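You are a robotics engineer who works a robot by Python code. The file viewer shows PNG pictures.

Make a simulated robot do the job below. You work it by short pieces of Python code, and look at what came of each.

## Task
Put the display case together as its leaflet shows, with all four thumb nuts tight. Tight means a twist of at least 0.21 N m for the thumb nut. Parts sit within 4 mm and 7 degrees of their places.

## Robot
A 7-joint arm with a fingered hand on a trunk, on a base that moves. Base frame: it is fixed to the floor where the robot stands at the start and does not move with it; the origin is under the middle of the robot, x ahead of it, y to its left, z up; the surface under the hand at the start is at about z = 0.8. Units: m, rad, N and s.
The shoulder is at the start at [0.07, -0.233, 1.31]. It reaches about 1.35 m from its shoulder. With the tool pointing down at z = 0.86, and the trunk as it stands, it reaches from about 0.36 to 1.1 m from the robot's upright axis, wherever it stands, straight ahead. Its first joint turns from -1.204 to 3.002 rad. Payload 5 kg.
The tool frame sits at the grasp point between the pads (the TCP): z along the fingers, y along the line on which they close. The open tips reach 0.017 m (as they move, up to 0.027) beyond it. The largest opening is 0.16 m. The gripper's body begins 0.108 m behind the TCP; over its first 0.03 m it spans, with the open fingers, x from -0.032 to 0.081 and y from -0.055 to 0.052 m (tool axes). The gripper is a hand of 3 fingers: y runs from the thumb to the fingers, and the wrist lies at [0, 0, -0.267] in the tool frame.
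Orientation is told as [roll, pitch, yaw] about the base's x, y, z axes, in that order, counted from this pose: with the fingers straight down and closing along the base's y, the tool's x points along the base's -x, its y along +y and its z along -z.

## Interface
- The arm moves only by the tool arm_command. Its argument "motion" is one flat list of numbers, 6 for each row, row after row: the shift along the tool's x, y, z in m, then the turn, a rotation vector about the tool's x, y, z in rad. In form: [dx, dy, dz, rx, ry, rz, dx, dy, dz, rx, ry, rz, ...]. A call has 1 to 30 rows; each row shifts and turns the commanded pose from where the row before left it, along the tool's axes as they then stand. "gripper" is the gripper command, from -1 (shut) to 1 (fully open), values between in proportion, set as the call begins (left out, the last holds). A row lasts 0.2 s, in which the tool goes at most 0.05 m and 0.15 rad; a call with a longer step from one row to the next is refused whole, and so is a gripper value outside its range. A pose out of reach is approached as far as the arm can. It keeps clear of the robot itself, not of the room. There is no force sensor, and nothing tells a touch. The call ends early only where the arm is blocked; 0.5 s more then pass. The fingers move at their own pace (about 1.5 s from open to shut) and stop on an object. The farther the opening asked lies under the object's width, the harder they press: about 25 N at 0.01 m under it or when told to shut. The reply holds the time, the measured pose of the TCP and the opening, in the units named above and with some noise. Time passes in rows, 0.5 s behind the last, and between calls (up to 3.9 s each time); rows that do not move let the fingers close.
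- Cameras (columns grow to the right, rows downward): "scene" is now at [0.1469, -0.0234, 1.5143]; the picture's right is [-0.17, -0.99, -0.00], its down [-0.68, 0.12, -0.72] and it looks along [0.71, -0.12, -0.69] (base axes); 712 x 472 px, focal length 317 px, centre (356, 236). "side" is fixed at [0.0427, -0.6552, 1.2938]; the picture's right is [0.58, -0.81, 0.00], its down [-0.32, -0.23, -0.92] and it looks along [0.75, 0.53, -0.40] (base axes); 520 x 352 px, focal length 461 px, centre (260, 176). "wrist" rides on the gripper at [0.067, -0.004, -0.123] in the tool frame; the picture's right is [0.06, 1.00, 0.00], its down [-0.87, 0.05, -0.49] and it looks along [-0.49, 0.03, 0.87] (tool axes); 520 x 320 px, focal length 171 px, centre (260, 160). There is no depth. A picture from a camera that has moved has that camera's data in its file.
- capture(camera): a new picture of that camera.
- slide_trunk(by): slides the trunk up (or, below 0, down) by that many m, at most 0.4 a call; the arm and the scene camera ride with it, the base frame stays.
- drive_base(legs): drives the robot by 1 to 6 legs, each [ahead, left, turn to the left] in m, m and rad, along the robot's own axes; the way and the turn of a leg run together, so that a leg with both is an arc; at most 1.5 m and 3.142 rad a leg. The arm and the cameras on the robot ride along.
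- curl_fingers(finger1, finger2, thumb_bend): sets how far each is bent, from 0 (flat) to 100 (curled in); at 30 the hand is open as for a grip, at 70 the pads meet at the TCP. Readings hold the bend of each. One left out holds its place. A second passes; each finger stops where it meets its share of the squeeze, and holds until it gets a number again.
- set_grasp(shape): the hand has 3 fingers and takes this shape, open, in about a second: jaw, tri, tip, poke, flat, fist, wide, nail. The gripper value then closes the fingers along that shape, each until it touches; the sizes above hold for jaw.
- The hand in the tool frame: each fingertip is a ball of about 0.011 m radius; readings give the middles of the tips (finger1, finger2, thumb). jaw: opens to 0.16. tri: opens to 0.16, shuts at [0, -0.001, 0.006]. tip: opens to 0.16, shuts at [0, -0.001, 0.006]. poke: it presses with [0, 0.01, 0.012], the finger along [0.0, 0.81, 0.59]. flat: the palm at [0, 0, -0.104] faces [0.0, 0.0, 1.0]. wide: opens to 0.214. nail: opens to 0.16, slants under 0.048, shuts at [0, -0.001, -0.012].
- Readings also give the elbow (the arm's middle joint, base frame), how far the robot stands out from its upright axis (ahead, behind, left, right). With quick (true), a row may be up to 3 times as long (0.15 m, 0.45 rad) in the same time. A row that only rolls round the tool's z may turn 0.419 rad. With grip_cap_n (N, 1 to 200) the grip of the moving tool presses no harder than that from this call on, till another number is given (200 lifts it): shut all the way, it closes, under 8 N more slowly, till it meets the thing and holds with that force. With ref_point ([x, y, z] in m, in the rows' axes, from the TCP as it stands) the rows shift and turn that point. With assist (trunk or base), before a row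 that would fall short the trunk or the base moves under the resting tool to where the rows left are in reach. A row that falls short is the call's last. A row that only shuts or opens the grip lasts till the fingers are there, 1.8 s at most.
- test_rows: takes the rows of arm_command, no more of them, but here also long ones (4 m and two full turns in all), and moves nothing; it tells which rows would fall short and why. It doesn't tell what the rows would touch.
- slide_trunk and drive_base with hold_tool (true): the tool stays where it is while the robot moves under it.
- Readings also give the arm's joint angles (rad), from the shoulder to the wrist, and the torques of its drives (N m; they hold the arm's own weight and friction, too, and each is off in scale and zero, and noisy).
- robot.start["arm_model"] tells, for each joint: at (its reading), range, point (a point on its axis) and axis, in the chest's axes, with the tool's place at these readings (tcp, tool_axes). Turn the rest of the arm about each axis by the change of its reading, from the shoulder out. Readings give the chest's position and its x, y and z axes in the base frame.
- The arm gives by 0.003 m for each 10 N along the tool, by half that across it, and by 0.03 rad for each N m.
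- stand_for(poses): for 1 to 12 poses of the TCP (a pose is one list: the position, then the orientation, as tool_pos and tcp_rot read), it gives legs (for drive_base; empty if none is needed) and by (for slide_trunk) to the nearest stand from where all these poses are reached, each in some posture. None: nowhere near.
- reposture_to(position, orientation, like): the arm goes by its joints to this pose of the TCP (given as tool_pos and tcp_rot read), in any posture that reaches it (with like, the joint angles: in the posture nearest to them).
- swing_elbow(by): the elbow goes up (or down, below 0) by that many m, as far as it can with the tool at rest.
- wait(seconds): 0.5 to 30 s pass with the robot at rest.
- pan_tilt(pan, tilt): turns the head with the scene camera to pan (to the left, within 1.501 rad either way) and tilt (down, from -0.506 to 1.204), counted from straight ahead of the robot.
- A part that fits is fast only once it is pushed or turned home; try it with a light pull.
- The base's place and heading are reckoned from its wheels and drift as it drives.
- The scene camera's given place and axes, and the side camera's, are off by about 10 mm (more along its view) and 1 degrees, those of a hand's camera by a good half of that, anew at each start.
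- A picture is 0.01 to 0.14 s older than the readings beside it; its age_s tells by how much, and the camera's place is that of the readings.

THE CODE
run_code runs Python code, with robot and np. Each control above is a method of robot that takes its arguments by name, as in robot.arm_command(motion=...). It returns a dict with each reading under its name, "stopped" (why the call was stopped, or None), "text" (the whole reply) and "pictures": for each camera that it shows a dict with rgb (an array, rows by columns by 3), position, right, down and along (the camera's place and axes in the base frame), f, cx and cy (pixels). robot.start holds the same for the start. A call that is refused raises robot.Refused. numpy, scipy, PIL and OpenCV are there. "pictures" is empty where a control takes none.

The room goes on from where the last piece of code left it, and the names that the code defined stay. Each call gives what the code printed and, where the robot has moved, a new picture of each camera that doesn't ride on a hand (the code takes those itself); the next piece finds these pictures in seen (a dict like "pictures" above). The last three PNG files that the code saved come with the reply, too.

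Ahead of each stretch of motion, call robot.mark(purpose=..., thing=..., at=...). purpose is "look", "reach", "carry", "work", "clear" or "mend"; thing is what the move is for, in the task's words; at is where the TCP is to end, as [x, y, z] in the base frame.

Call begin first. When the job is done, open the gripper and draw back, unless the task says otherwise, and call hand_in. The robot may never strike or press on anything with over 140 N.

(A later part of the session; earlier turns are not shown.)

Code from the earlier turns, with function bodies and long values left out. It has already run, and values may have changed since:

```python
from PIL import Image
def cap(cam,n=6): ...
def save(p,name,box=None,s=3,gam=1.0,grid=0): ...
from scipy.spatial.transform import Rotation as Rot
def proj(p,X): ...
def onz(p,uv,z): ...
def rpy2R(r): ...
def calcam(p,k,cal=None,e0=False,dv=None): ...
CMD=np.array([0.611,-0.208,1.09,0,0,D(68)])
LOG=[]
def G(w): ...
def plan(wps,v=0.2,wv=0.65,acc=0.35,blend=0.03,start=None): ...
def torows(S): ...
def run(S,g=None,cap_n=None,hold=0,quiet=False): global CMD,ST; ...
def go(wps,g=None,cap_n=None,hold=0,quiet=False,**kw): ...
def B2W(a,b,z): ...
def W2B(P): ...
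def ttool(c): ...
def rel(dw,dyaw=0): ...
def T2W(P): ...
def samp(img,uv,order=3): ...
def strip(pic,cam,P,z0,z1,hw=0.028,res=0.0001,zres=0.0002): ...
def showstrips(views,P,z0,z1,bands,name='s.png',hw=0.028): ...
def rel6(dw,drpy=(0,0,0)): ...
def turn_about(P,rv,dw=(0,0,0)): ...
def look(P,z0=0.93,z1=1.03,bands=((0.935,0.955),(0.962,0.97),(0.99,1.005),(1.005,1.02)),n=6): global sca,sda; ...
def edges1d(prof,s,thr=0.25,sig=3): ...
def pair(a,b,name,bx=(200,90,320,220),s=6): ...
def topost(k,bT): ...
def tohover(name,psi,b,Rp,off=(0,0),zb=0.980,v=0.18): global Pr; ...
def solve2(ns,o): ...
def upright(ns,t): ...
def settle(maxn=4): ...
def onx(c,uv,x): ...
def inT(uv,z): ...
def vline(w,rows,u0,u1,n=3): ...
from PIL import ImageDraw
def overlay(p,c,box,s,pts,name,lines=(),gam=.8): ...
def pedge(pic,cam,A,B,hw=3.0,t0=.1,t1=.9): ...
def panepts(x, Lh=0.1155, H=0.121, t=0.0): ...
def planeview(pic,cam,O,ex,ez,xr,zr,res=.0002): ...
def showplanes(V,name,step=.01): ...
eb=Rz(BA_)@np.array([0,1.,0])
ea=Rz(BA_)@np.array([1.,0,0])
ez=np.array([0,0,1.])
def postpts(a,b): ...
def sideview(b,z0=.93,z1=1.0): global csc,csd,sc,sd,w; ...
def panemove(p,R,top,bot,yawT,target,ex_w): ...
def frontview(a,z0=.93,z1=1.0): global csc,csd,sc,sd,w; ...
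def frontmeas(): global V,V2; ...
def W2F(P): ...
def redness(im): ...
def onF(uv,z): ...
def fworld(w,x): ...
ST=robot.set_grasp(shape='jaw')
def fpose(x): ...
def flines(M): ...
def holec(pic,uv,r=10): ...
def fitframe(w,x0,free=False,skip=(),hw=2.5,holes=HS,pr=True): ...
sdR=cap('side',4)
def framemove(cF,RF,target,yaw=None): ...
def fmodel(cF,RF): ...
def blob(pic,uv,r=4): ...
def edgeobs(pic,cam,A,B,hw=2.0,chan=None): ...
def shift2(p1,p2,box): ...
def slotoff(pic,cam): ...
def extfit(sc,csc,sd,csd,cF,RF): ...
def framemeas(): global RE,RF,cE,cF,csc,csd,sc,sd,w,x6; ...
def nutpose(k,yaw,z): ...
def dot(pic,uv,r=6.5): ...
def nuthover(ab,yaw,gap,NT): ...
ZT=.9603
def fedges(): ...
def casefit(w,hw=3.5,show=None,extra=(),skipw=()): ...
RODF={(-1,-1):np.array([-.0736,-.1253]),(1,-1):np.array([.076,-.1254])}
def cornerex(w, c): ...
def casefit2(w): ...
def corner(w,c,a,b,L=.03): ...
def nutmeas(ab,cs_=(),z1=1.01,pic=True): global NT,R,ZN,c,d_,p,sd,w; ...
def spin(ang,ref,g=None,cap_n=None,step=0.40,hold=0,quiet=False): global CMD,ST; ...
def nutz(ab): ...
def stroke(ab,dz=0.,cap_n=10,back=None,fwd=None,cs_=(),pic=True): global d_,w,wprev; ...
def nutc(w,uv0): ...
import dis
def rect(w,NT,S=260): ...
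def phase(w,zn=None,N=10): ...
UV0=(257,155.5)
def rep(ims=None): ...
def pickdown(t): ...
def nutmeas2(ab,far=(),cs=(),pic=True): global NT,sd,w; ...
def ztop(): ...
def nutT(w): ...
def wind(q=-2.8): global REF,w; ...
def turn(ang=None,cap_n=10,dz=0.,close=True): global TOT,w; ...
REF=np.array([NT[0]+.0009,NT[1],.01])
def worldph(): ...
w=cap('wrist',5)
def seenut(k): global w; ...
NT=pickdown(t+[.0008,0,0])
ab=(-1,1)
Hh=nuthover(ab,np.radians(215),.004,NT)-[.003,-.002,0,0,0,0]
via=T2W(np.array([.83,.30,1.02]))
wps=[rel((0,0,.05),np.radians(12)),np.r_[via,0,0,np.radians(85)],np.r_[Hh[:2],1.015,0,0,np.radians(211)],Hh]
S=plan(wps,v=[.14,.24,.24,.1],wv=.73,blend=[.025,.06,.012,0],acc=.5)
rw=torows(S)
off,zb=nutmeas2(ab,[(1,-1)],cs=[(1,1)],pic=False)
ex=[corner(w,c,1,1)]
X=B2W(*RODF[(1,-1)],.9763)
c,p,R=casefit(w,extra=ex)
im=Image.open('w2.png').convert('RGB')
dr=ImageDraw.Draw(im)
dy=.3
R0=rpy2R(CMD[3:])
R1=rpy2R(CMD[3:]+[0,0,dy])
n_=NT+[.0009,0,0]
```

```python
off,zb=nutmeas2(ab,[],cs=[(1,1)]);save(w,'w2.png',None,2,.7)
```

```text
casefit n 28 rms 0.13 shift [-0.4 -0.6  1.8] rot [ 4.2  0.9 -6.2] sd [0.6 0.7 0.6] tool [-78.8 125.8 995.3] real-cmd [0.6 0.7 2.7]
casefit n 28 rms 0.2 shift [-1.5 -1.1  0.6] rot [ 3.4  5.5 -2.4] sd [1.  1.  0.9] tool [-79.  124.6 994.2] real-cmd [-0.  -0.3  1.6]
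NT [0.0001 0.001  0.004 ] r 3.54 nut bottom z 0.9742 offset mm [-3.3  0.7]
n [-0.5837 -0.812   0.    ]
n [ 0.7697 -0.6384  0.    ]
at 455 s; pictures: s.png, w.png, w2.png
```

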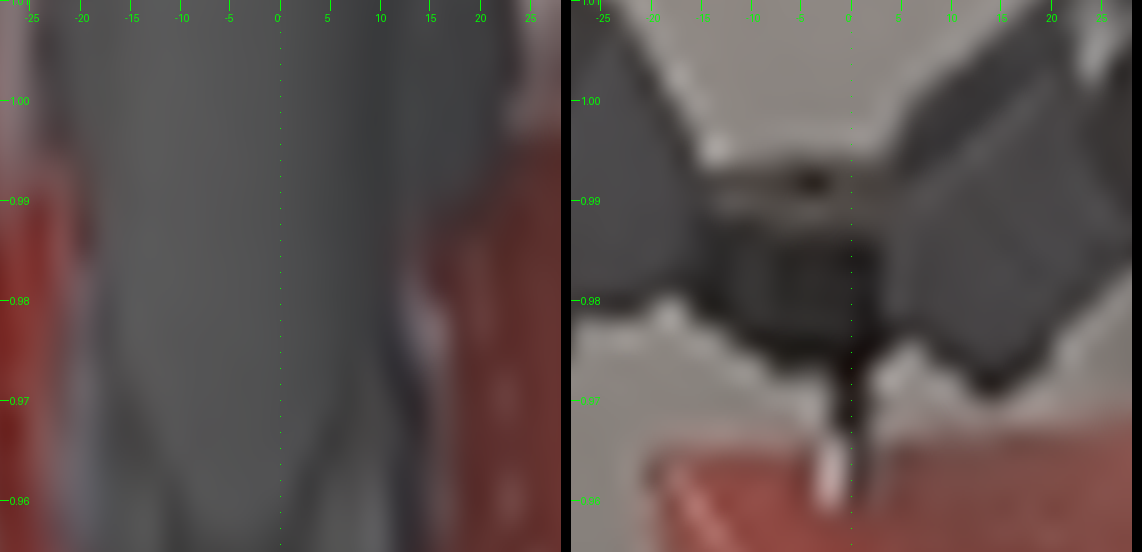

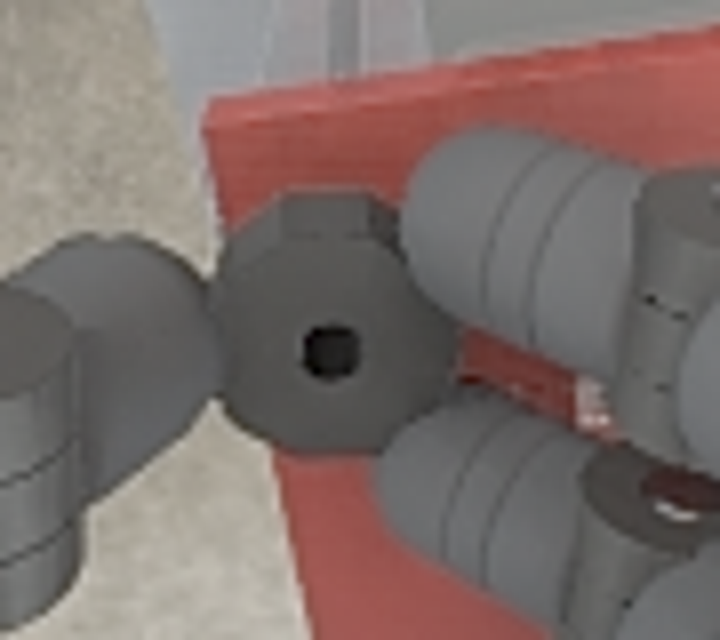

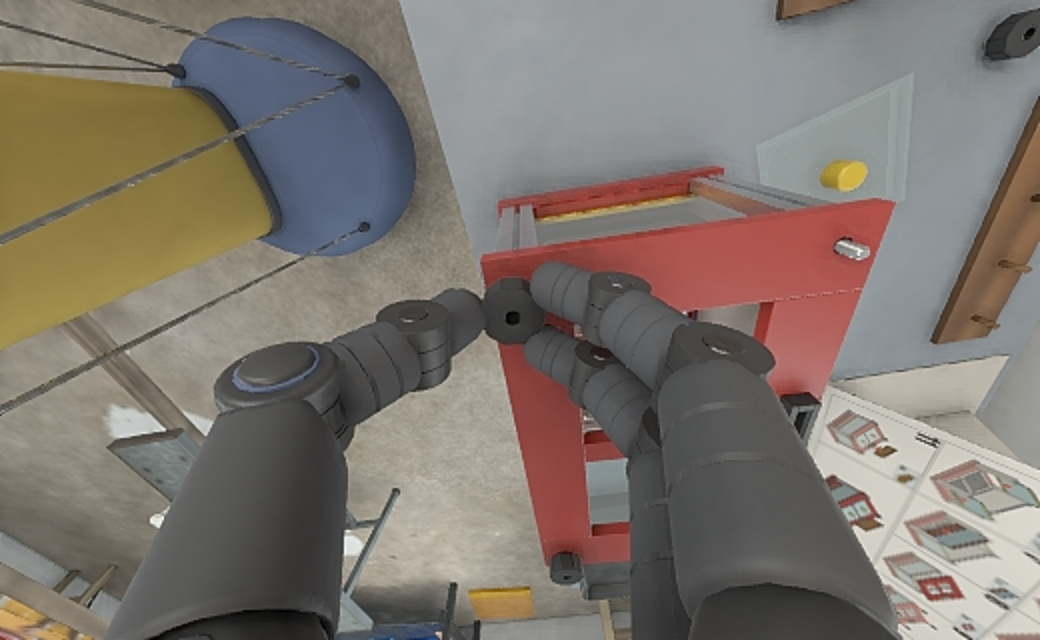

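```python
go([rel(ea*.0022-eb*.0012-ez*.0008)],v=.02)
off,zb=nutmeas2(ab,[(-1,-1)]);save(w,'w2.png',None,2,.7)
```

```text
t 455.0 pos [0.6766 0.1434 0.9935] rpy [  -0.2    0.1 -127.7] err mm [-2.5  5.9  1.7] mrad [-4.  2.  2.] w 0.0185 stop None
   q [ 2.17  0.49 -2.22  2.3  -0.98  0.18 -2.76] tq [48.07, -4.09, 10.22, -3.44, -0.07, -0.26, 0.01] chest z 1.3102
casefit n 27 rms 0.1 shift [-0.9 -1.8  1. ] rot [ 3.8  1.5 -6.3] sd [0.6 0.7 0.6] tool [-79.8 128.2 993.6] real-cmd [-0.7  5.3  1.8]
far nut [284.4 290.1] [284.1 290.5] 0.92
casefit n 28 rms 0.11 shift [-1.1 -2.   1.1] rot [ 4.8  1.7 -6.7] sd [0.6 0.7 0.6] tool [-79.9 128.1 993.6] real-cmd [-0.8  5.2  1.8]
NT [0.0001 0.001  0.004 ] r 3.54 nut bottom z 0.9736 offset mm [-4.1  4.2]
n [-0.584  -0.8117  0.    ]
n [ 0.7697 -0.6384  0.    ]
at 455 s; pictures: scene, side, s.png, w.png, w2.png
```

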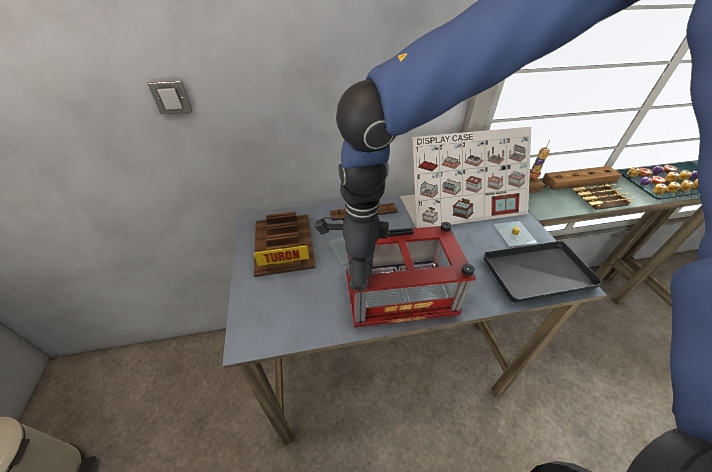

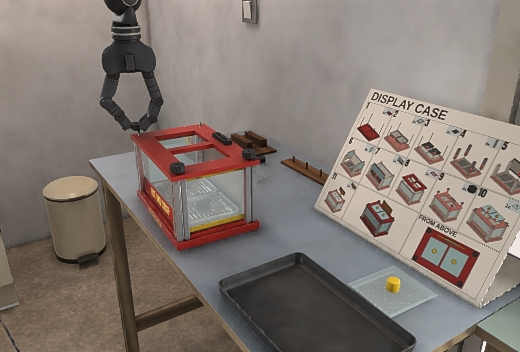

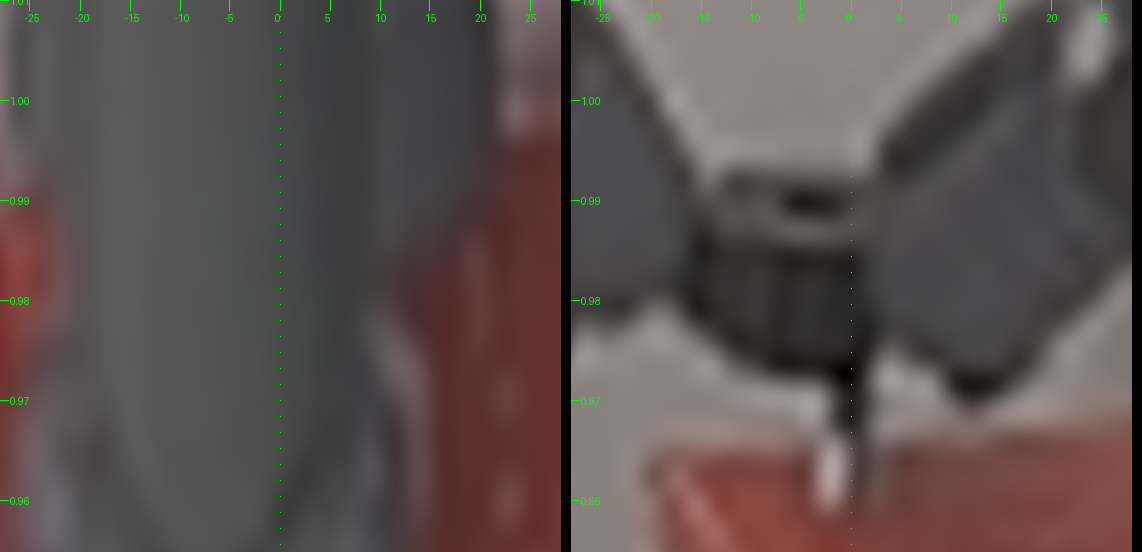

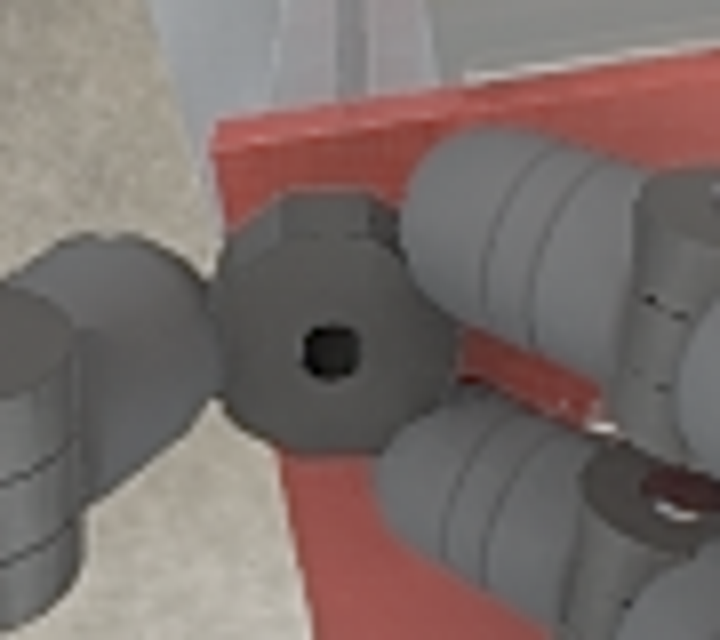

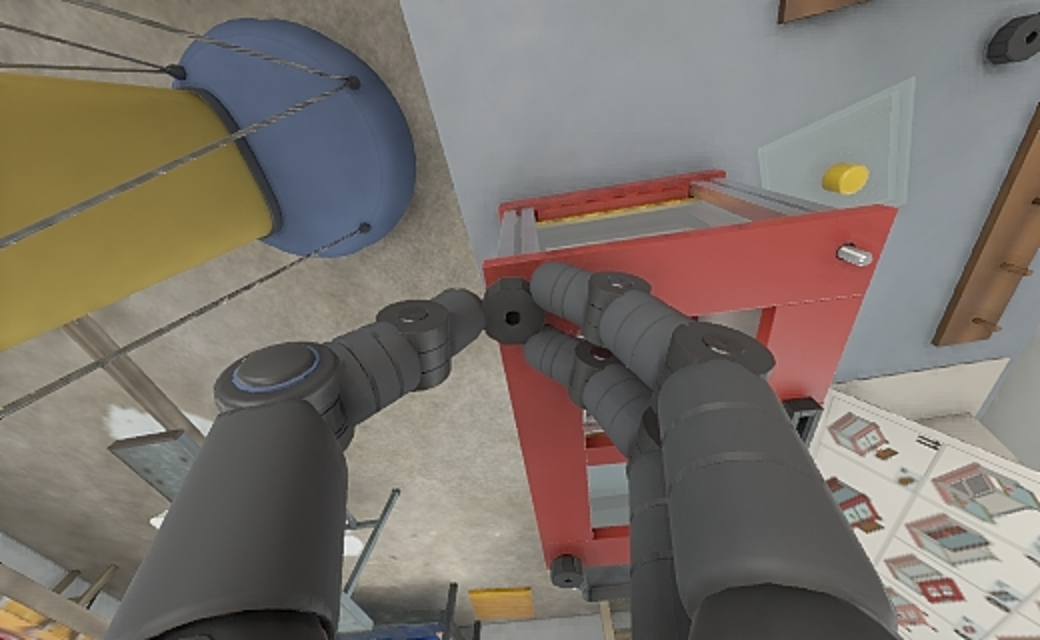

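```python
print(ST['text'])
for j in robot.start['arm_model']['joints'] if 'joints' in robot.start['arm_model'] else []: print(j)
if 'joints' not in robot.start['arm_model']: print(robot.start['arm_model'])
for c_,r in LOG[-4:]: print(c_.round(4),r['t'],r['tool_pos'],r['joint angles'],r['chest position'],r['elbow'],r['robot x, y, heading'])
```

```text
t: 455.0
tool_pos: [0.6766, 0.1434, 0.9935]
tcp_rot: [-0.004, 0.002, -2.229]
gripper_width: 0.0185
shape: jaw
bend: [66.0, 67.0, 65.0]
fingertips: [[0.0148, 0.0186, 0.0061], [-0.0148, 0.0167, 0.0063], [0.0005, -0.0207, 0.0041]]
joint angles: [2.171, 0.49, -2.217, 2.302, -0.983, 0.182, -2.761]
joint torques: [48.07, -4.09, 10.22, -3.44, -0.07, -0.26, 0.01]
elbow: [0.4832, -0.1642, 1.5792]
joints allow a turn about the tool's z of: [5.76, -0.175]
trunk travel left (down, up): [-0.7, 0.24]
robot x, y, heading: [0.2088, 0.4646, -0.404]
stands out: [0.634, 0.28, 0.28, 0.571]
chest position: [0.2095, 0.4598, 1.3102]
chest axes: [[0.9201, -0.3916, -0.0042], [0.3916, 0.9201, 0.0032], [0.0026, -0.0046, 1.0]]
head pan, tilt: [-0.169, 0.764]
{'at': [-0.47647, 2.3061, 0.31887, 2.02982, -1.02503, 0.44331, 0.88296], 'range': [[-1.15192, 2.96706], [-0.40143, 2.56563], [-2.56563, 2.56563], [0.03491, 2.51327], [-1.46608, 1.46608], [-2.00713, 2.00713], [-3.00197, 3.00197]], 'point': [[0.0657, -0.1386, 0.0015], [0.0657, -0.2266, 0.0019], [0.1171, -0.351, 0.1032], [0.2732, -0.6335, 0.3308], [0.6037, -0.4366, 0.1482], [0.6354, -0.4631, 0.0635], [0.6357, -0.4636, 0.0085]], 'axis': [[0.0, -1.0, 0.0051], [-0.8902, 0.0023, 0.4556], [0.3056, -0.7386, 0.6009], [0.0418, 0.6409, 0.7665], [0.6954, -0.5695, 0.4383], [0.6349, 0.7726, -0.0035], [0.0057, -0.0093, -0.9999]], 'slides': [False, False, False, False, False, False, False], 'tcp': [0.6369, -0.4655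, -0.2032], 'tool_axes': [[-1.0, 0.0, -0.0057], [0.0, 1.0, -0.0093], [0.0057, -0.0093, -0.9999]]}
[ 0.9774 -0.1184  0.8188  0.02    0.      0.    ] 444.2 [0.9812, -0.1181, 0.8202] [1.709, 0.412, -2.19, 1.213, -1.065, 0.323, 0.436] [0.2088, 0.4585, 1.3131] [0.5869, -0.1638, 1.3649] [0.2088, 0.4646, -0.404]
[0.6758 0.1404 0.9965 0.     0.     3.7525] 450.4 [0.6785, 0.1392, 0.9985] [2.166, 0.501, -2.199, 2.299, -1.004, 0.185, -2.471] [0.2093, 0.4593, 1.3111] [0.4838, -0.1711, 1.5767] [0.2088, 0.4646, -0.404]
[0.6776 0.1396 0.9926 0.     0.     4.0525] 454.6 [0.6771, 0.1413, 0.9945] [2.175, 0.494, -2.218, 2.304, -0.984, 0.183, -2.765] [0.2094, 0.4598, 1.3102] [0.4782, -0.1689, 1.5818] [0.2088, 0.4646, -0.404]
[0.6791 0.1375 0.9918 0.     0.     4.0525] 455.0 [0.6766, 0.1434, 0.9935] [2.171, 0.49, -2.217, 2.302, -0.983, 0.182, -2.761] [0.2095, 0.4598, 1.3102] [0.4832, -0.1642, 1.5792] [0.2088, 0.4646, -0.404]
at 455 s; pictures: none, as the robot has not moved
```

```python
off,zb=nutmeas2(ab,[]);print(ttool(calcam(w,'w'))[0],CMD)
```

```text
casefit n 27 rms 0.1 shift [-0.9 -1.9  1. ] rot [ 4.   1.4 -6.3] sd [0.6 0.7 0.6] tool [-79.8 128.1 993.6] real-cmd [-0.7  5.2  1.8]
NT [0.0001 0.001  0.004 ] r 3.54 nut bottom z 0.9736 offset mm [-4.1  4.3]
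n [-0.584  -0.8117  0.    ]
n [ 0.7697 -0.6384  0.    ]
[0.6789 0.1444 0.9929] [0.6791 0.1375 0.9918 0.     0.     4.0525]
at 455 s; pictures: s.png, w.png
```

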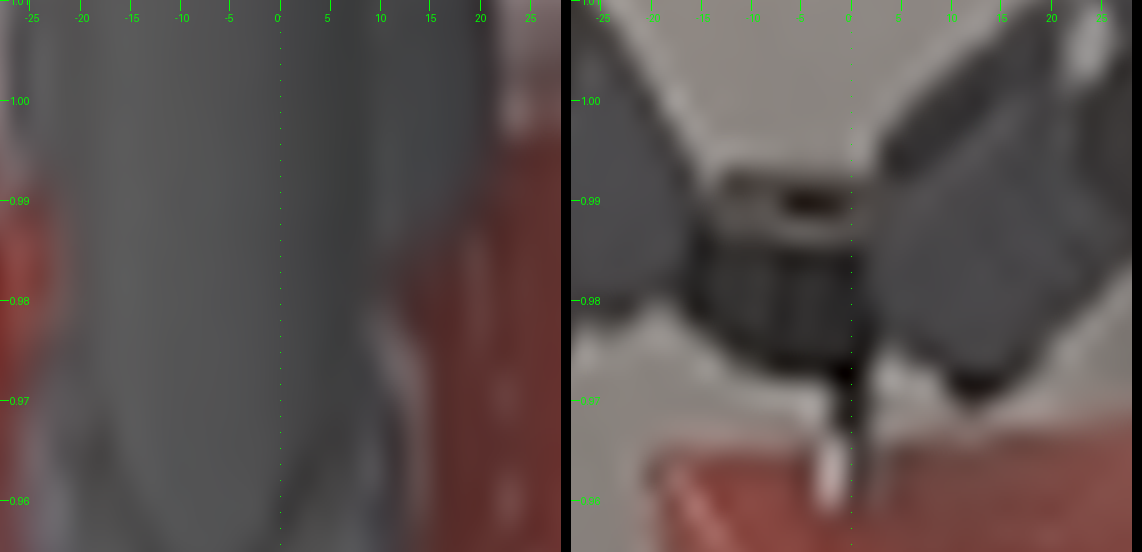

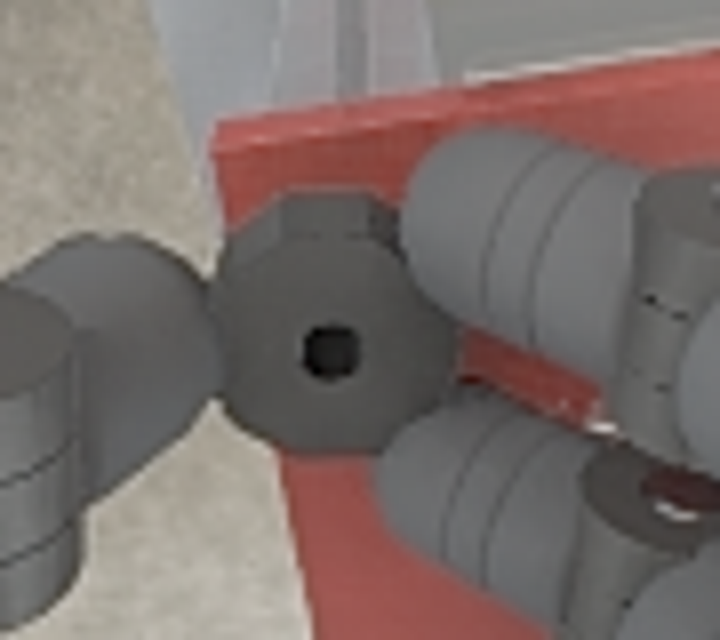

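```python
run(np.array([CMD]),hold=3);print(ST['joint angles'],ST['elbow'])
off,zb=nutmeas2(ab,[])
```

```text
t 455.7 pos [0.6764 0.1433 0.9936] rpy [  -0.2    0.1 -127.7] err mm [-2.7  5.8  1.8] mrad [-4.  2.  2.] w 0.0185 stop None
   q [ 2.17  0.49 -2.22  2.3  -0.98  0.18 -2.76] tq [47.66, -4.6, 10.32, -3.76, -0.02, -0.28, 0.02] chest z 1.3102
[2.171, 0.49, -2.217, 2.302, -0.983, 0.182, -2.761] [0.483, -0.1666, 1.5798]
casefit n 29 rms 0.1 shift [-0.6 -1.5  1.1] rot [ 3.3  0.9 -6.5] sd [0.6 0.6 0.6] tool [-79.8 128.2 993.8] real-cmd [-0.7  5.3  2. ]
NT [0.0001 0.001  0.004 ] r 3.53 nut bottom z 0.9738 offset mm [-4.1  4.4]
n [-0.5838 -0.8119  0.    ]
n [ 0.7697 -0.6384  0.    ]
at 456 s; pictures: scene, side, s.png, w.png
```

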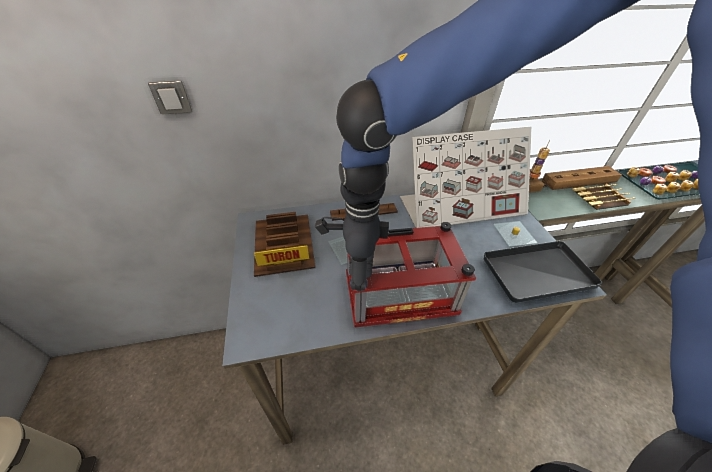

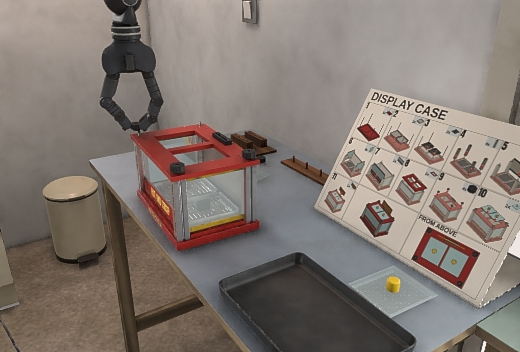

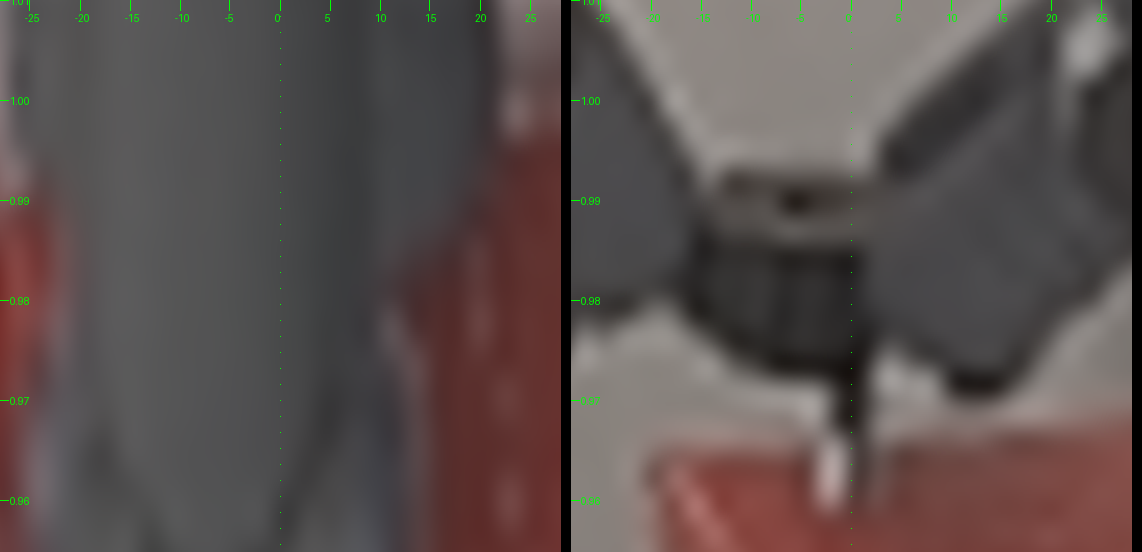

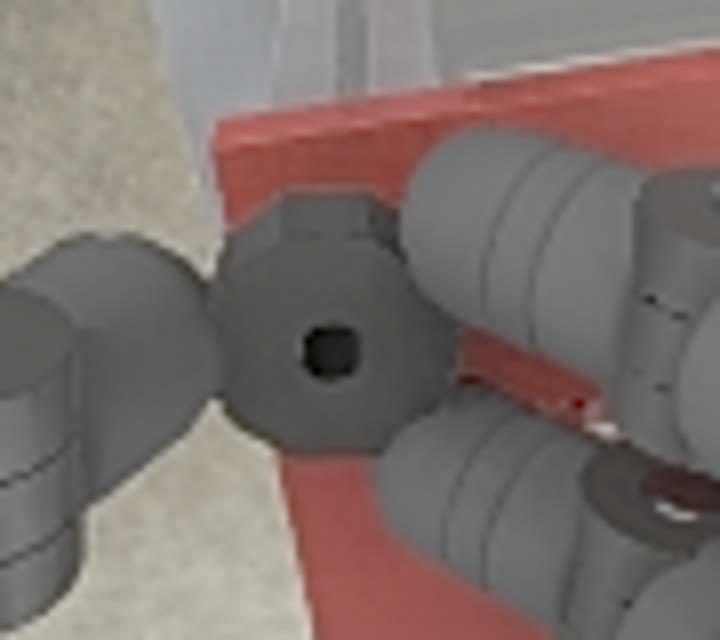

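```python
import types
def names(co):
    s=set(i.argval for i in dis.get_instructions(co) if i.opname in('LOAD_GLOBAL','LOAD_NAME'))
    for k in co.co_consts:
        if isinstance(k,types.CodeType): s|=names(k)
    return s
use={}
for k_,f_ in list(globals().items()):
    if isinstance(f_,types.FunctionType) and f_.__globals__ is globals():
        for n__ in names(f_.__code__):
            if n__ in globals() and not callable(globals()[n__]) and not isinstance(globals()[n__],types.ModuleType): use.setdefault(n__,[]).append(k_)
for k_,v_ in use.items(): print(k_,v_)
print(R0)
```

```text
robot ['cap', 'run', 'check', 'topost', 'spin']
OBS ['add', 'res', 'BA']
cn ['res']
CAM ['res', 'BA']
keys ['res']
q_at ['fk']
AP ['fk']
AM ['fk']
AX ['fk']
R0 ['rpy2R', 'R2rpy']
QR ['ik', 'ikfast']
qB ['ikm']
CAL ['calcam', 'BA', 'toolcam']
cs ['BA']
DV ['BA']
EPOCH0 ['BA']
PRI ['BA']
PT ['BA', 'pnp', 'nutpose', 'seenut']
ST ['toChest', 'settle', 'stroke', 'rep', 'pickdown', 'wind', 'turn', 'worldph']
CMD ['plan', 'show', 'run', 'grip', 'rel', 'rel6', 'turn_about', 'topost', 'tohover', 'settle', 'panemove', 'casefit', 'spin', 'pickdown', 'nutT']
LOG ['run', 'spin']
OFFP ['ctool', 'toolcam']
OFFR ['ctool', 'toolcam']
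tc ['rect', 'inT', 'fitframe', 'onF', 'phase']
BC ['B2W', 'W2B']
BA_ ['B2W', 'W2B', 'panepts', 'framemove', 'extfit']
P2c ['inP2']
P2a ['inP2']
wb ['toolcam']
TH ['W2T', 'T2W', 'topost']
PH ['postmodel', 'fitpost']
PW ['postmodel']
ROD ['postpose', 'tohover']
sca ['look', 'f']
sda ['look', 'f']
sc ['sideview', 'frontview', 'framemeas']
csd ['sideview', 'frontview', 'framemeas']
csc ['sideview', 'frontview', 'framemeas']
ea ['sideview', 'framemeas']
w ['sideview', 'frontview', 'framemeas', 'nutmeas', 'stroke', 'nutmeas2', 'wind', 'turn', 'worldph', 'seenut']
ez ['sideview', 'frontview', 'slotoff', 'framemeas']
sd ['sideview', 'frontview', 'framemeas', 'nutmeas', 'nutmeas2']
eb ['frontview', 'slotoff']
V ['frontmeas']
FA ['W2F']
FC ['W2F']
FM ['fitframe', 'fmodel', 'extfit', 'fedges']
t ['onF']
Rf ['onF']
RE ['framemeas']
cE ['framemeas']
x6 ['framemeas']
cF ['framemeas']
RF ['framemeas']
FS ['casefit']
ZT ['casefit', 'corner']
RODF ['nutmeas', 'nutmeas2']
c ['nutmeas']
R ['nutmeas']
p ['nutmeas']
ZN ['nutmeas', 'phase', 'pickdown', 'nutmeas2']
NT ['nutmeas', 'nutmeas2']
d_ ['nutmeas', 'stroke']
REF ['stroke', 'wind', 'turn']
wprev ['stroke']
UV0 ['phase', 'nutT']
TOT ['ztop', 'turn']
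IMS ['turn']
[[ 0.8192  0.5736  0.    ]
 [ 0.5736 -0.8192  0.    ]
 [ 0.      0.     -1.    ]]
at 456 s; pictures: none, as the robot has not moved
```

```python
R0=np.diag([-1.,1,-1])
C0=LOG[-4][0];print(C0,LOG[-4][1]['t'])
CMD=np.r_[C0[:3]+Rot.from_euler('z',-215,degrees=True).apply(CMD[:3]-C0[:3]),CMD[3:]];print(CMD,np.array(ST['tool_pos'])-CMD[:3])
go([rel(-ea*(off[0]+.0002)-eb*(off[1]+.0007)-ez*.0003)],v=.02)
off,zb=nutmeas2(ab,[])
```

```text
[0.6758 0.1404 0.9965 0.     0.     3.7525] 450.4
[0.6747 0.1445 0.9918 0.     0.     4.0525] [ 0.0017 -0.0012  0.0018]
t 456.6 pos [0.6785 0.138  0.9947] rpy [  -0.3    0.1 -127.7] err mm [ 2.4 -0.3  3.2] mrad [-5.  2.  2.] w 0.0185 stop None
   q [ 2.17  0.5  -2.22  2.3  -0.99  0.18 -2.78] tq [46.98, -4.65, 9.23, -4.47, -0.07, -0.3, -0.12] chest z 1.3102
casefit n 28 rms 0.09 shift [-0.  -1.4  1.9] rot [ 3.9  1.  -5.9] sd [0.6 0.6 0.5] tool [-76.2 122.5 994.3] real-cmd [ 3.1 -2.1  2.8]
NT [0.0001 0.001  0.004 ] r 3.53 nut bottom z 0.9743 offset mm [-0.6 -1.3]
n [-0.5833 -0.8123  0.    ]
n [ 0.7697 -0.6384  0.    ]
at 457 s; pictures: scene, side, s.png, w.png
```

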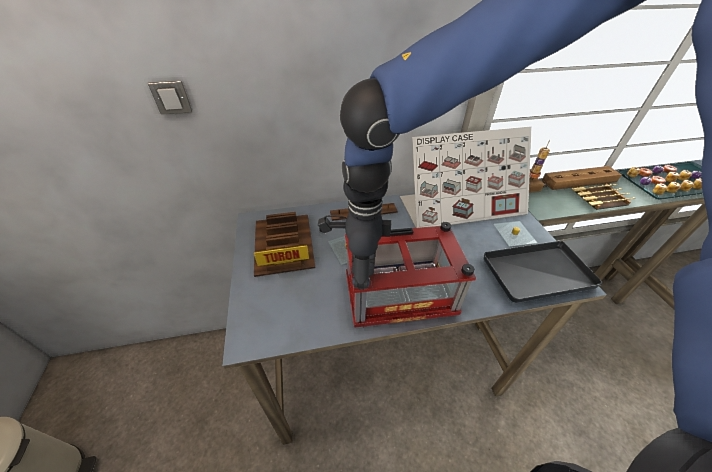

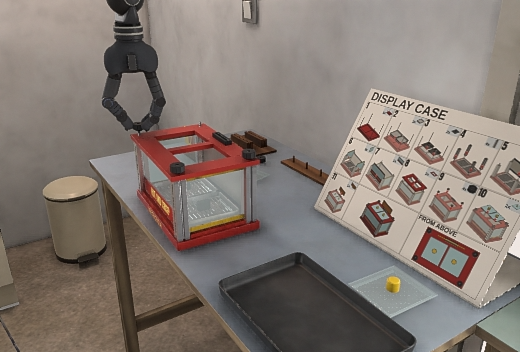

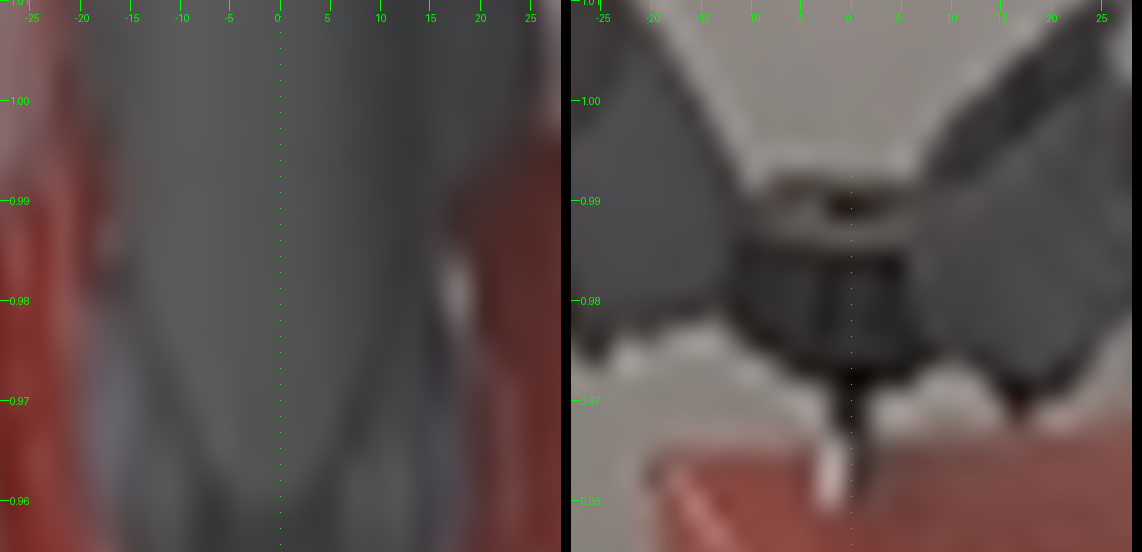

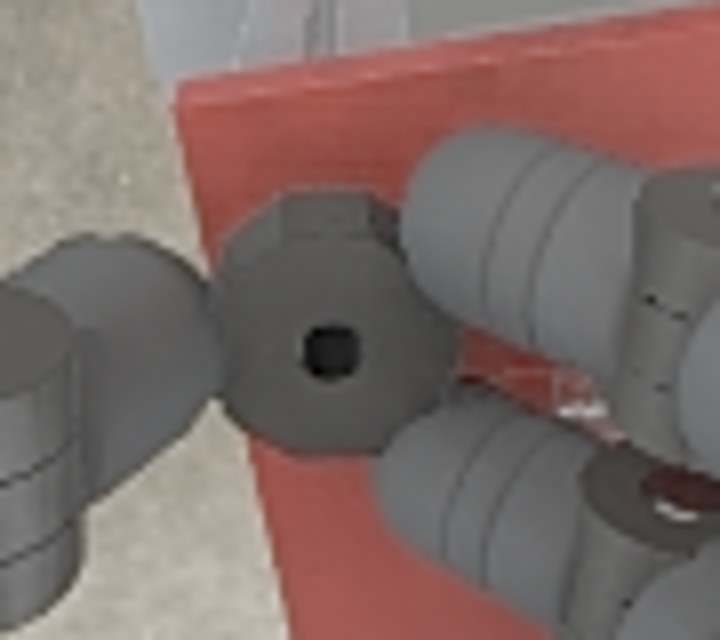

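```python
q1=ST['joint torques'][0]
go([rel(ea*.0002+eb*.0002+ez*(.9865-CMD[2]))],v=.015)
off,zb=nutmeas2(ab,[],pic=False)
if zb<.9698 and abs(ST['joint torques'][0]-q1)<3 and np.abs(off).max()<.002:
    b_=(rpy2R(CMD[3:])@[.0009,0,0]);cr=-(ea*off[0]+eb*off[1]+b_)*.6
    go([rel(cr+ez*(.9643-zb-.001))],v=.015)
    off,zb=nutmeas2(ab,[]);print(CMD)
```

```text
t 457.4 pos [0.6781 0.1375 0.9861] rpy [  -0.3    0.1 -127.7] err mm [ 1.8 -0.9 -0.4] mrad [-5.  2.  2.] w 0.0184 stop None
   q [ 2.16  0.5  -2.22  2.3  -0.98  0.17 -2.78] tq [46.86, -3.49, 8.93, -2.99, -0.79, -0.02, -0.02] chest z 1.3102
casefit n 28 rms 0.1 shift [0.  0.4 1. ] rot [ 0.8  0.7 -7. ] sd [0.6 0.6 0.6] tool [-76.3 122.8 988.3] real-cmd [ 3.  -1.9  1.8]
NT [0.0002 0.001  0.004 ] r 3.45 nut bottom z 0.9683 offset mm [-0.6 -0.9]
t 458.2 pos [0.6788 0.1374 0.9851] rpy [  -0.2    0.2 -127.7] err mm [ 2.2 -0.9  3.6] mrad [-4.  4.  2.] w 0.0181 stop None
   q [ 2.15  0.5  -2.22  2.3  -0.98  0.16 -2.78] tq [46.29, -4.19, 7.44, -3.27, -1.46, 0.03, 0.0] chest z 1.3103
casefit n 27 rms 0.11 shift [-1.4 -1.2  0.4] rot [ 2.6  1.5 -6.4] sd [0.6 0.6 0.6] tool [-76.2 123.1 984.7] real-cmd [ 3.  -1.6  3.2]
NT [0.0004 0.0006 0.004 ] r 3.57 nut bottom z 0.9647 offset mm [-0.8 -0.3]
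n [-0.5846 -0.8113  0.    ]
n [ 0.7697 -0.6384  0.    ]
[0.6766 0.1383 0.9815 0.     0.     4.0525]
at 458 s; pictures: scene, side, s.png, w.png
```

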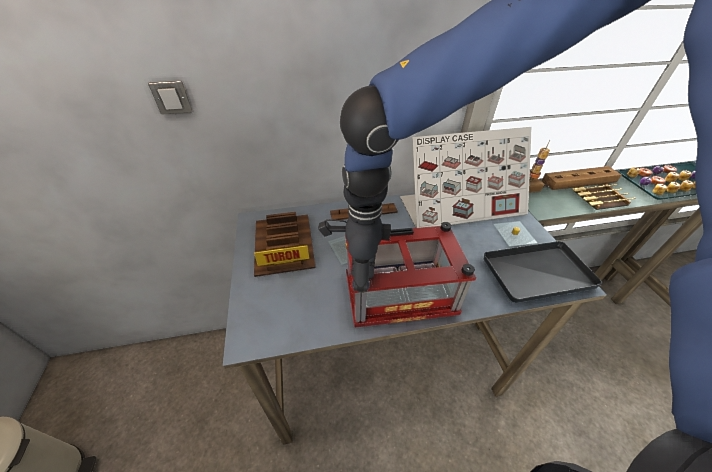

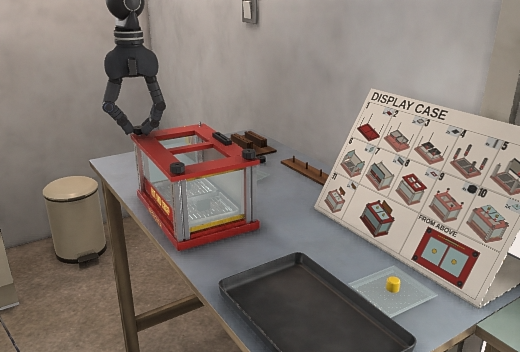

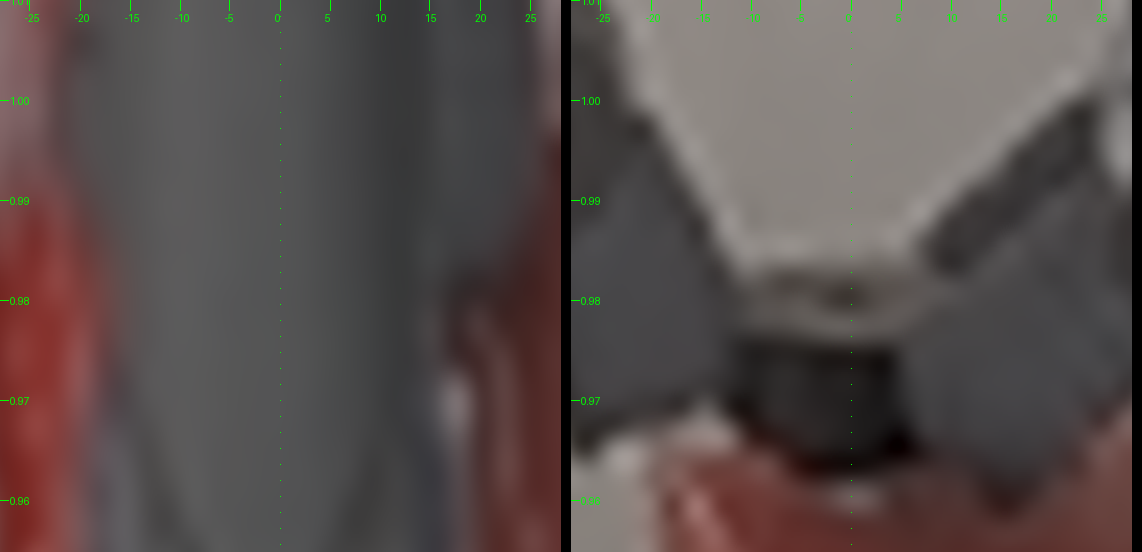

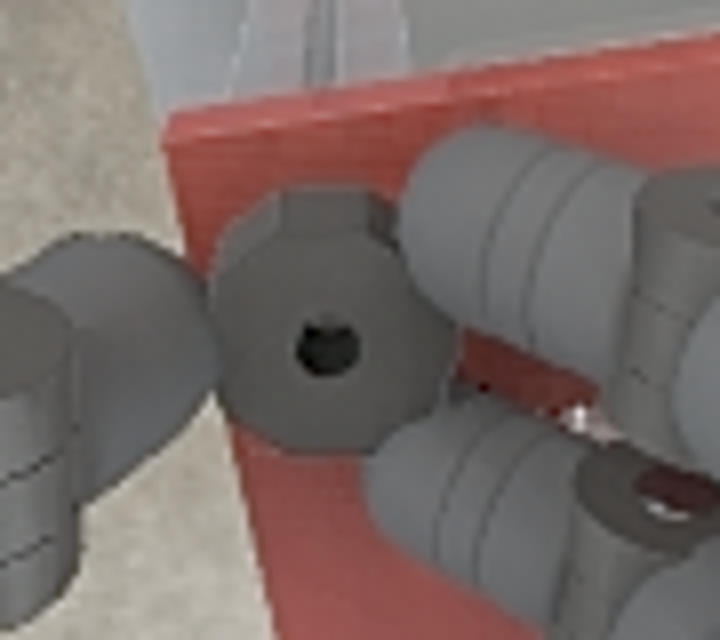

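```python
def wind(q=-2.82):
    global REF,w
    spin(q-ST['joint angles'][6],REF,g=G(.031),pre=1,quiet=True)
    w=cap('wrist',5);n=nutT(w);print(ST['t'],'open q7',ST['joint angles'][6],ST['joint torques'],'nut',n.round(4),'ph',phase(w)[:2])
    REF=np.array([n[0]+.0009,n[1],.01]);return n
def status():
    sd=cap('side',6);showstrips([(sd,calcam(sd,'sd'))],B2W(ab[0]*.0747,ab[1]*.1246,0),.955,1.0,());print('case shift px',shift2(sdR,sd,(172,232,262,252)),CMD.round(4))
def nutT(w):
    uv=nutc(w,UV0);return inT(uv,CMD[2]+DZ-ztop())
DZ=.0018;TOT=0.;IMS=[];ph=phase(w);print(ph);IMS.append(rect(w,ph[2]))
REF=np.array([NT[0]+.0009,NT[1],.01])
robot.mark(purpose='work',thing='front left thumb nut',at=[float(CMD[0]),float(CMD[1]),.981])
turn(2.8-ST['joint angles'][6],dz=.0012,close=False)
sd1=cap('side',6);showstrips([(sd1,calcam(sd1,'sd'))],B2W(ab[0]*.0747,ab[1]*.1246,0),.955,1.0,());Image.open('s.png').save('s1.png')
c,p,R=casefit(w)
```

```text
(12.0, 0.068, array([0.0004, 0.0006, 0.004 ]), 0.014)
462.0 TOT 5.58 q7 2.78 [47.32, -3.7, 9.89, -2.92, -0.07, -0.21, -0.03] [0.0186, 0.016, -0.0207] nut [0.0007 0.0007 0.0026] ph (15.0, 0.071)
n [ 0.7697 -0.6384  0.    ]
casefit n 17 rms 0.12 shift [ 0.  -2.4 -1.2] rot [ 0.2  1.4 -6.5] sd [0.8 0.6 1.9] tool [-74.6 121.3 981. ] real-cmd [ 2.9 -3.3  0.7]
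at 462 s; pictures: scene, side, r.png, s.png, s1.png
```

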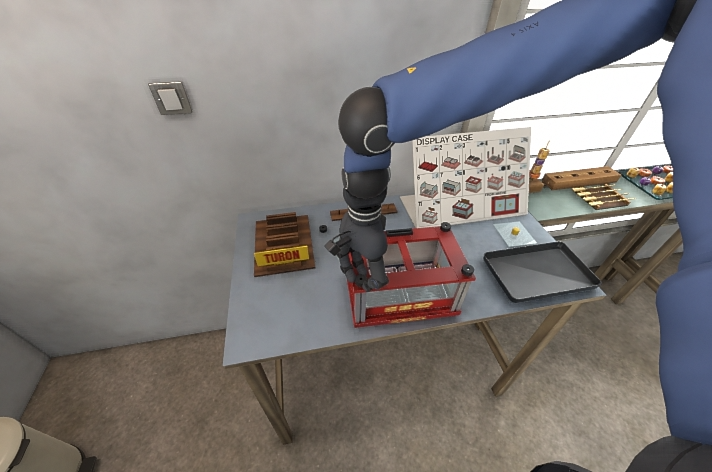

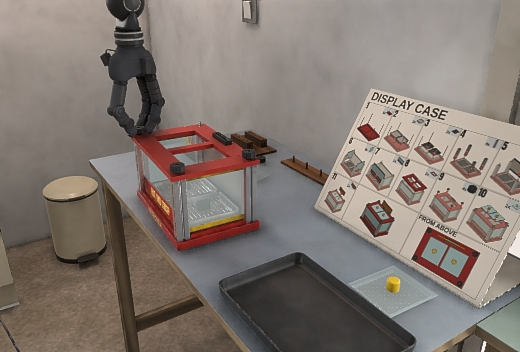

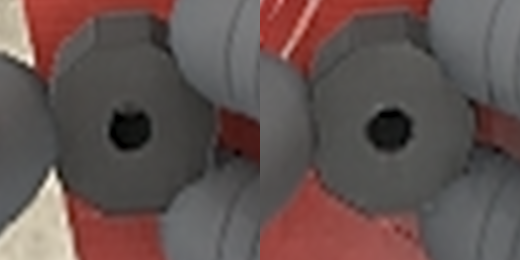

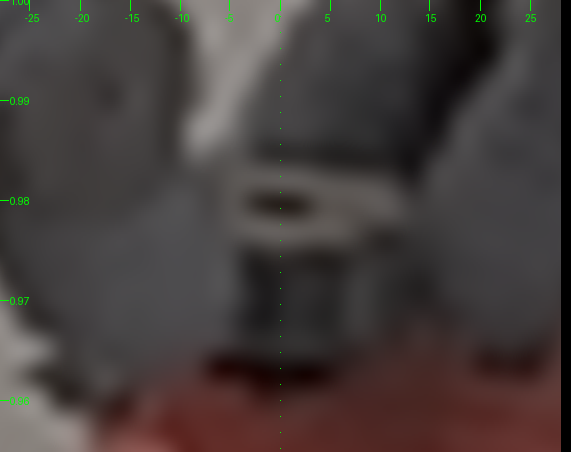

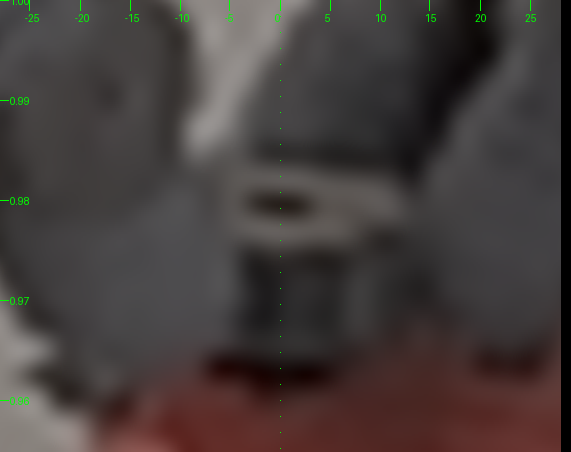

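```python
def run_stroke(cap_n=10,ang=None):
    global DZ
    n=wind();c,p,R=casefit(w);dz=float(np.clip(p[2]-.9813,-.0003,.0007)) if abs(p[2]-.9812)>.0005 else 0.;print('dz',round(dz,4))
    assert abs(n[0])<.003 and abs(n[1]-.002)<.0032
    turn(2.82-ST['joint angles'][6] if ang is None else ang,cap_n=cap_n,dz=dz)
    assert ST['joint torques'][6]<.25
for i in range(2): run_stroke()
status()
```

```text
466.7 open q7 -2.803 [46.6, -4.67, 9.92, -4.0, -0.09, -0.16, 0.03] nut [ 0.0012 -0.0004  0.0026] ph (12.0, 0.16)
casefit n 31 rms 0.1 shift [-0.6 -0.3  1.3] rot [ 3.6  4.2 -5.3] sd [0.8 0.5 0.7] tool [-75.6 122.1 982.4] real-cmd [ 3.  -2.7  2.1]
dz 0.0007
471.7 TOT 11.2 q7 2.808 [47.21, -5.11, 12.57, -2.35, 1.48, 0.23, 0.02] [0.019, 0.0139, -0.0223] nut [0.0008 0.0001 0.0028] ph (5.0, 0.12)
476.5 open q7 -2.81 [47.64, -2.78, 9.77, -3.28, -0.03, -0.22, 0.08] nut [0.0009 0.0002 0.0028] ph (4.0, 0.125)
casefit n 30 rms 0.08 shift [2.2 1.5 0.5] rot [ 1.2 -1.3 -9.3] sd [0.6 0.6 0.5] tool [-75.7 125.5 982.7] real-cmd [4.4 0.4 3.1]
dz 0.0007
481.2 TOT 16.83 q7 2.806 [49.25, -3.97, 12.51, -2.83, 1.57, -0.38, -0.04] [0.0171, 0.0127, -0.0188] nut [0.0006 0.0012 0.0029] ph (5.0, 0.072)
n [ 0.7697 -0.6384  0.    ]
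case shift px [-0.1834  0.0509] [ 0.6777  0.1378  0.9789  0.      0.     -1.5515]
at 481 s; pictures: scene, side, r.png, s.png
```

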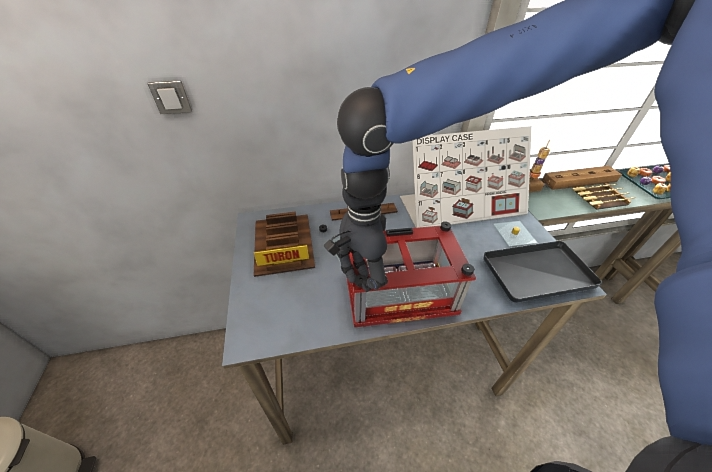

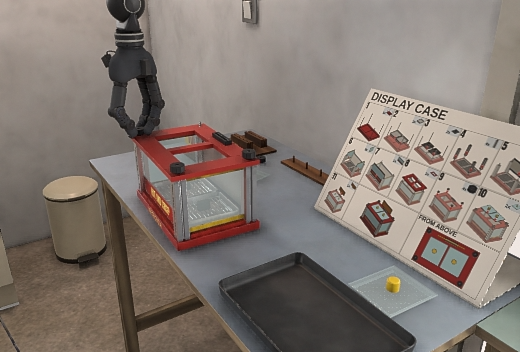

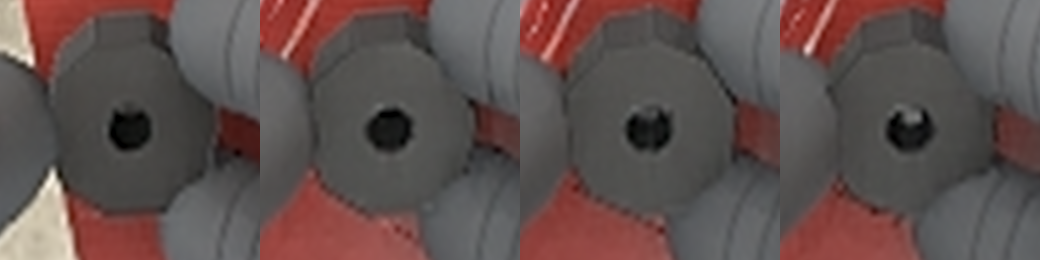

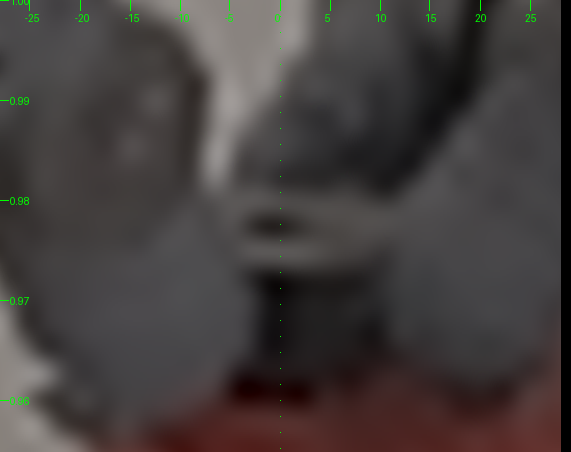

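```python
run_stroke()
run_stroke(cap_n=20,ang=3.6)
status()
```

```text
486.0 open q7 -2.805 [47.83, -3.82, 10.25, -3.13, -0.02, -0.22, 0.06] nut [ 0.0012 -0.0002  0.0029] ph (2.0, 0.105)
casefit n 31 rms 0.06 shift [1.8 3.1 1. ] rot [-0.3 -0.1 -8.9] sd [0.5 0.8 0.6] tool [-75.5 125.4 981.1] real-cmd [4.5 0.2 2.2]
dz 0.0
490.6 TOT 22.46 q7 2.812 [48.38, -4.95, 13.52, -1.47, 2.27, 0.76, -0.03] [0.0182, 0.0117, -0.0212] nut [ 0.0018 -0.0004  0.0037] ph (12.0, 0.07)
495.7 open q7 -2.806 [47.52, -4.45, 9.97, -3.22, 0.06, -0.43, 0.22] nut [ 0.0008 -0.0002  0.0037] ph (5.0, 0.068)
casefit n 31 rms 0.08 shift [1.9 2.  2.8] rot [ 0.9 -0.5 -7.5] sd [0.5 0.6 0.5] tool [-75.1 125.7 981.6] real-cmd [5.  0.4 2.7]
dz 0.0
499.1 TOT 26.06 q7 0.784 [47.52, -3.23, 10.01, 0.89, -1.2, 1.91, -0.04] [0.0181, 0.0099, -0.0219] nut [ 0.0015 -0.0001  0.0043] ph (11.0, 0.138)
n [ 0.7697 -0.6384  0.    ]
case shift px [-0.1791  0.1141] [0.6789 0.1408 0.9789 0.     0.     0.4815]
at 499 s; pictures: scene, side, r.png, s.png
```

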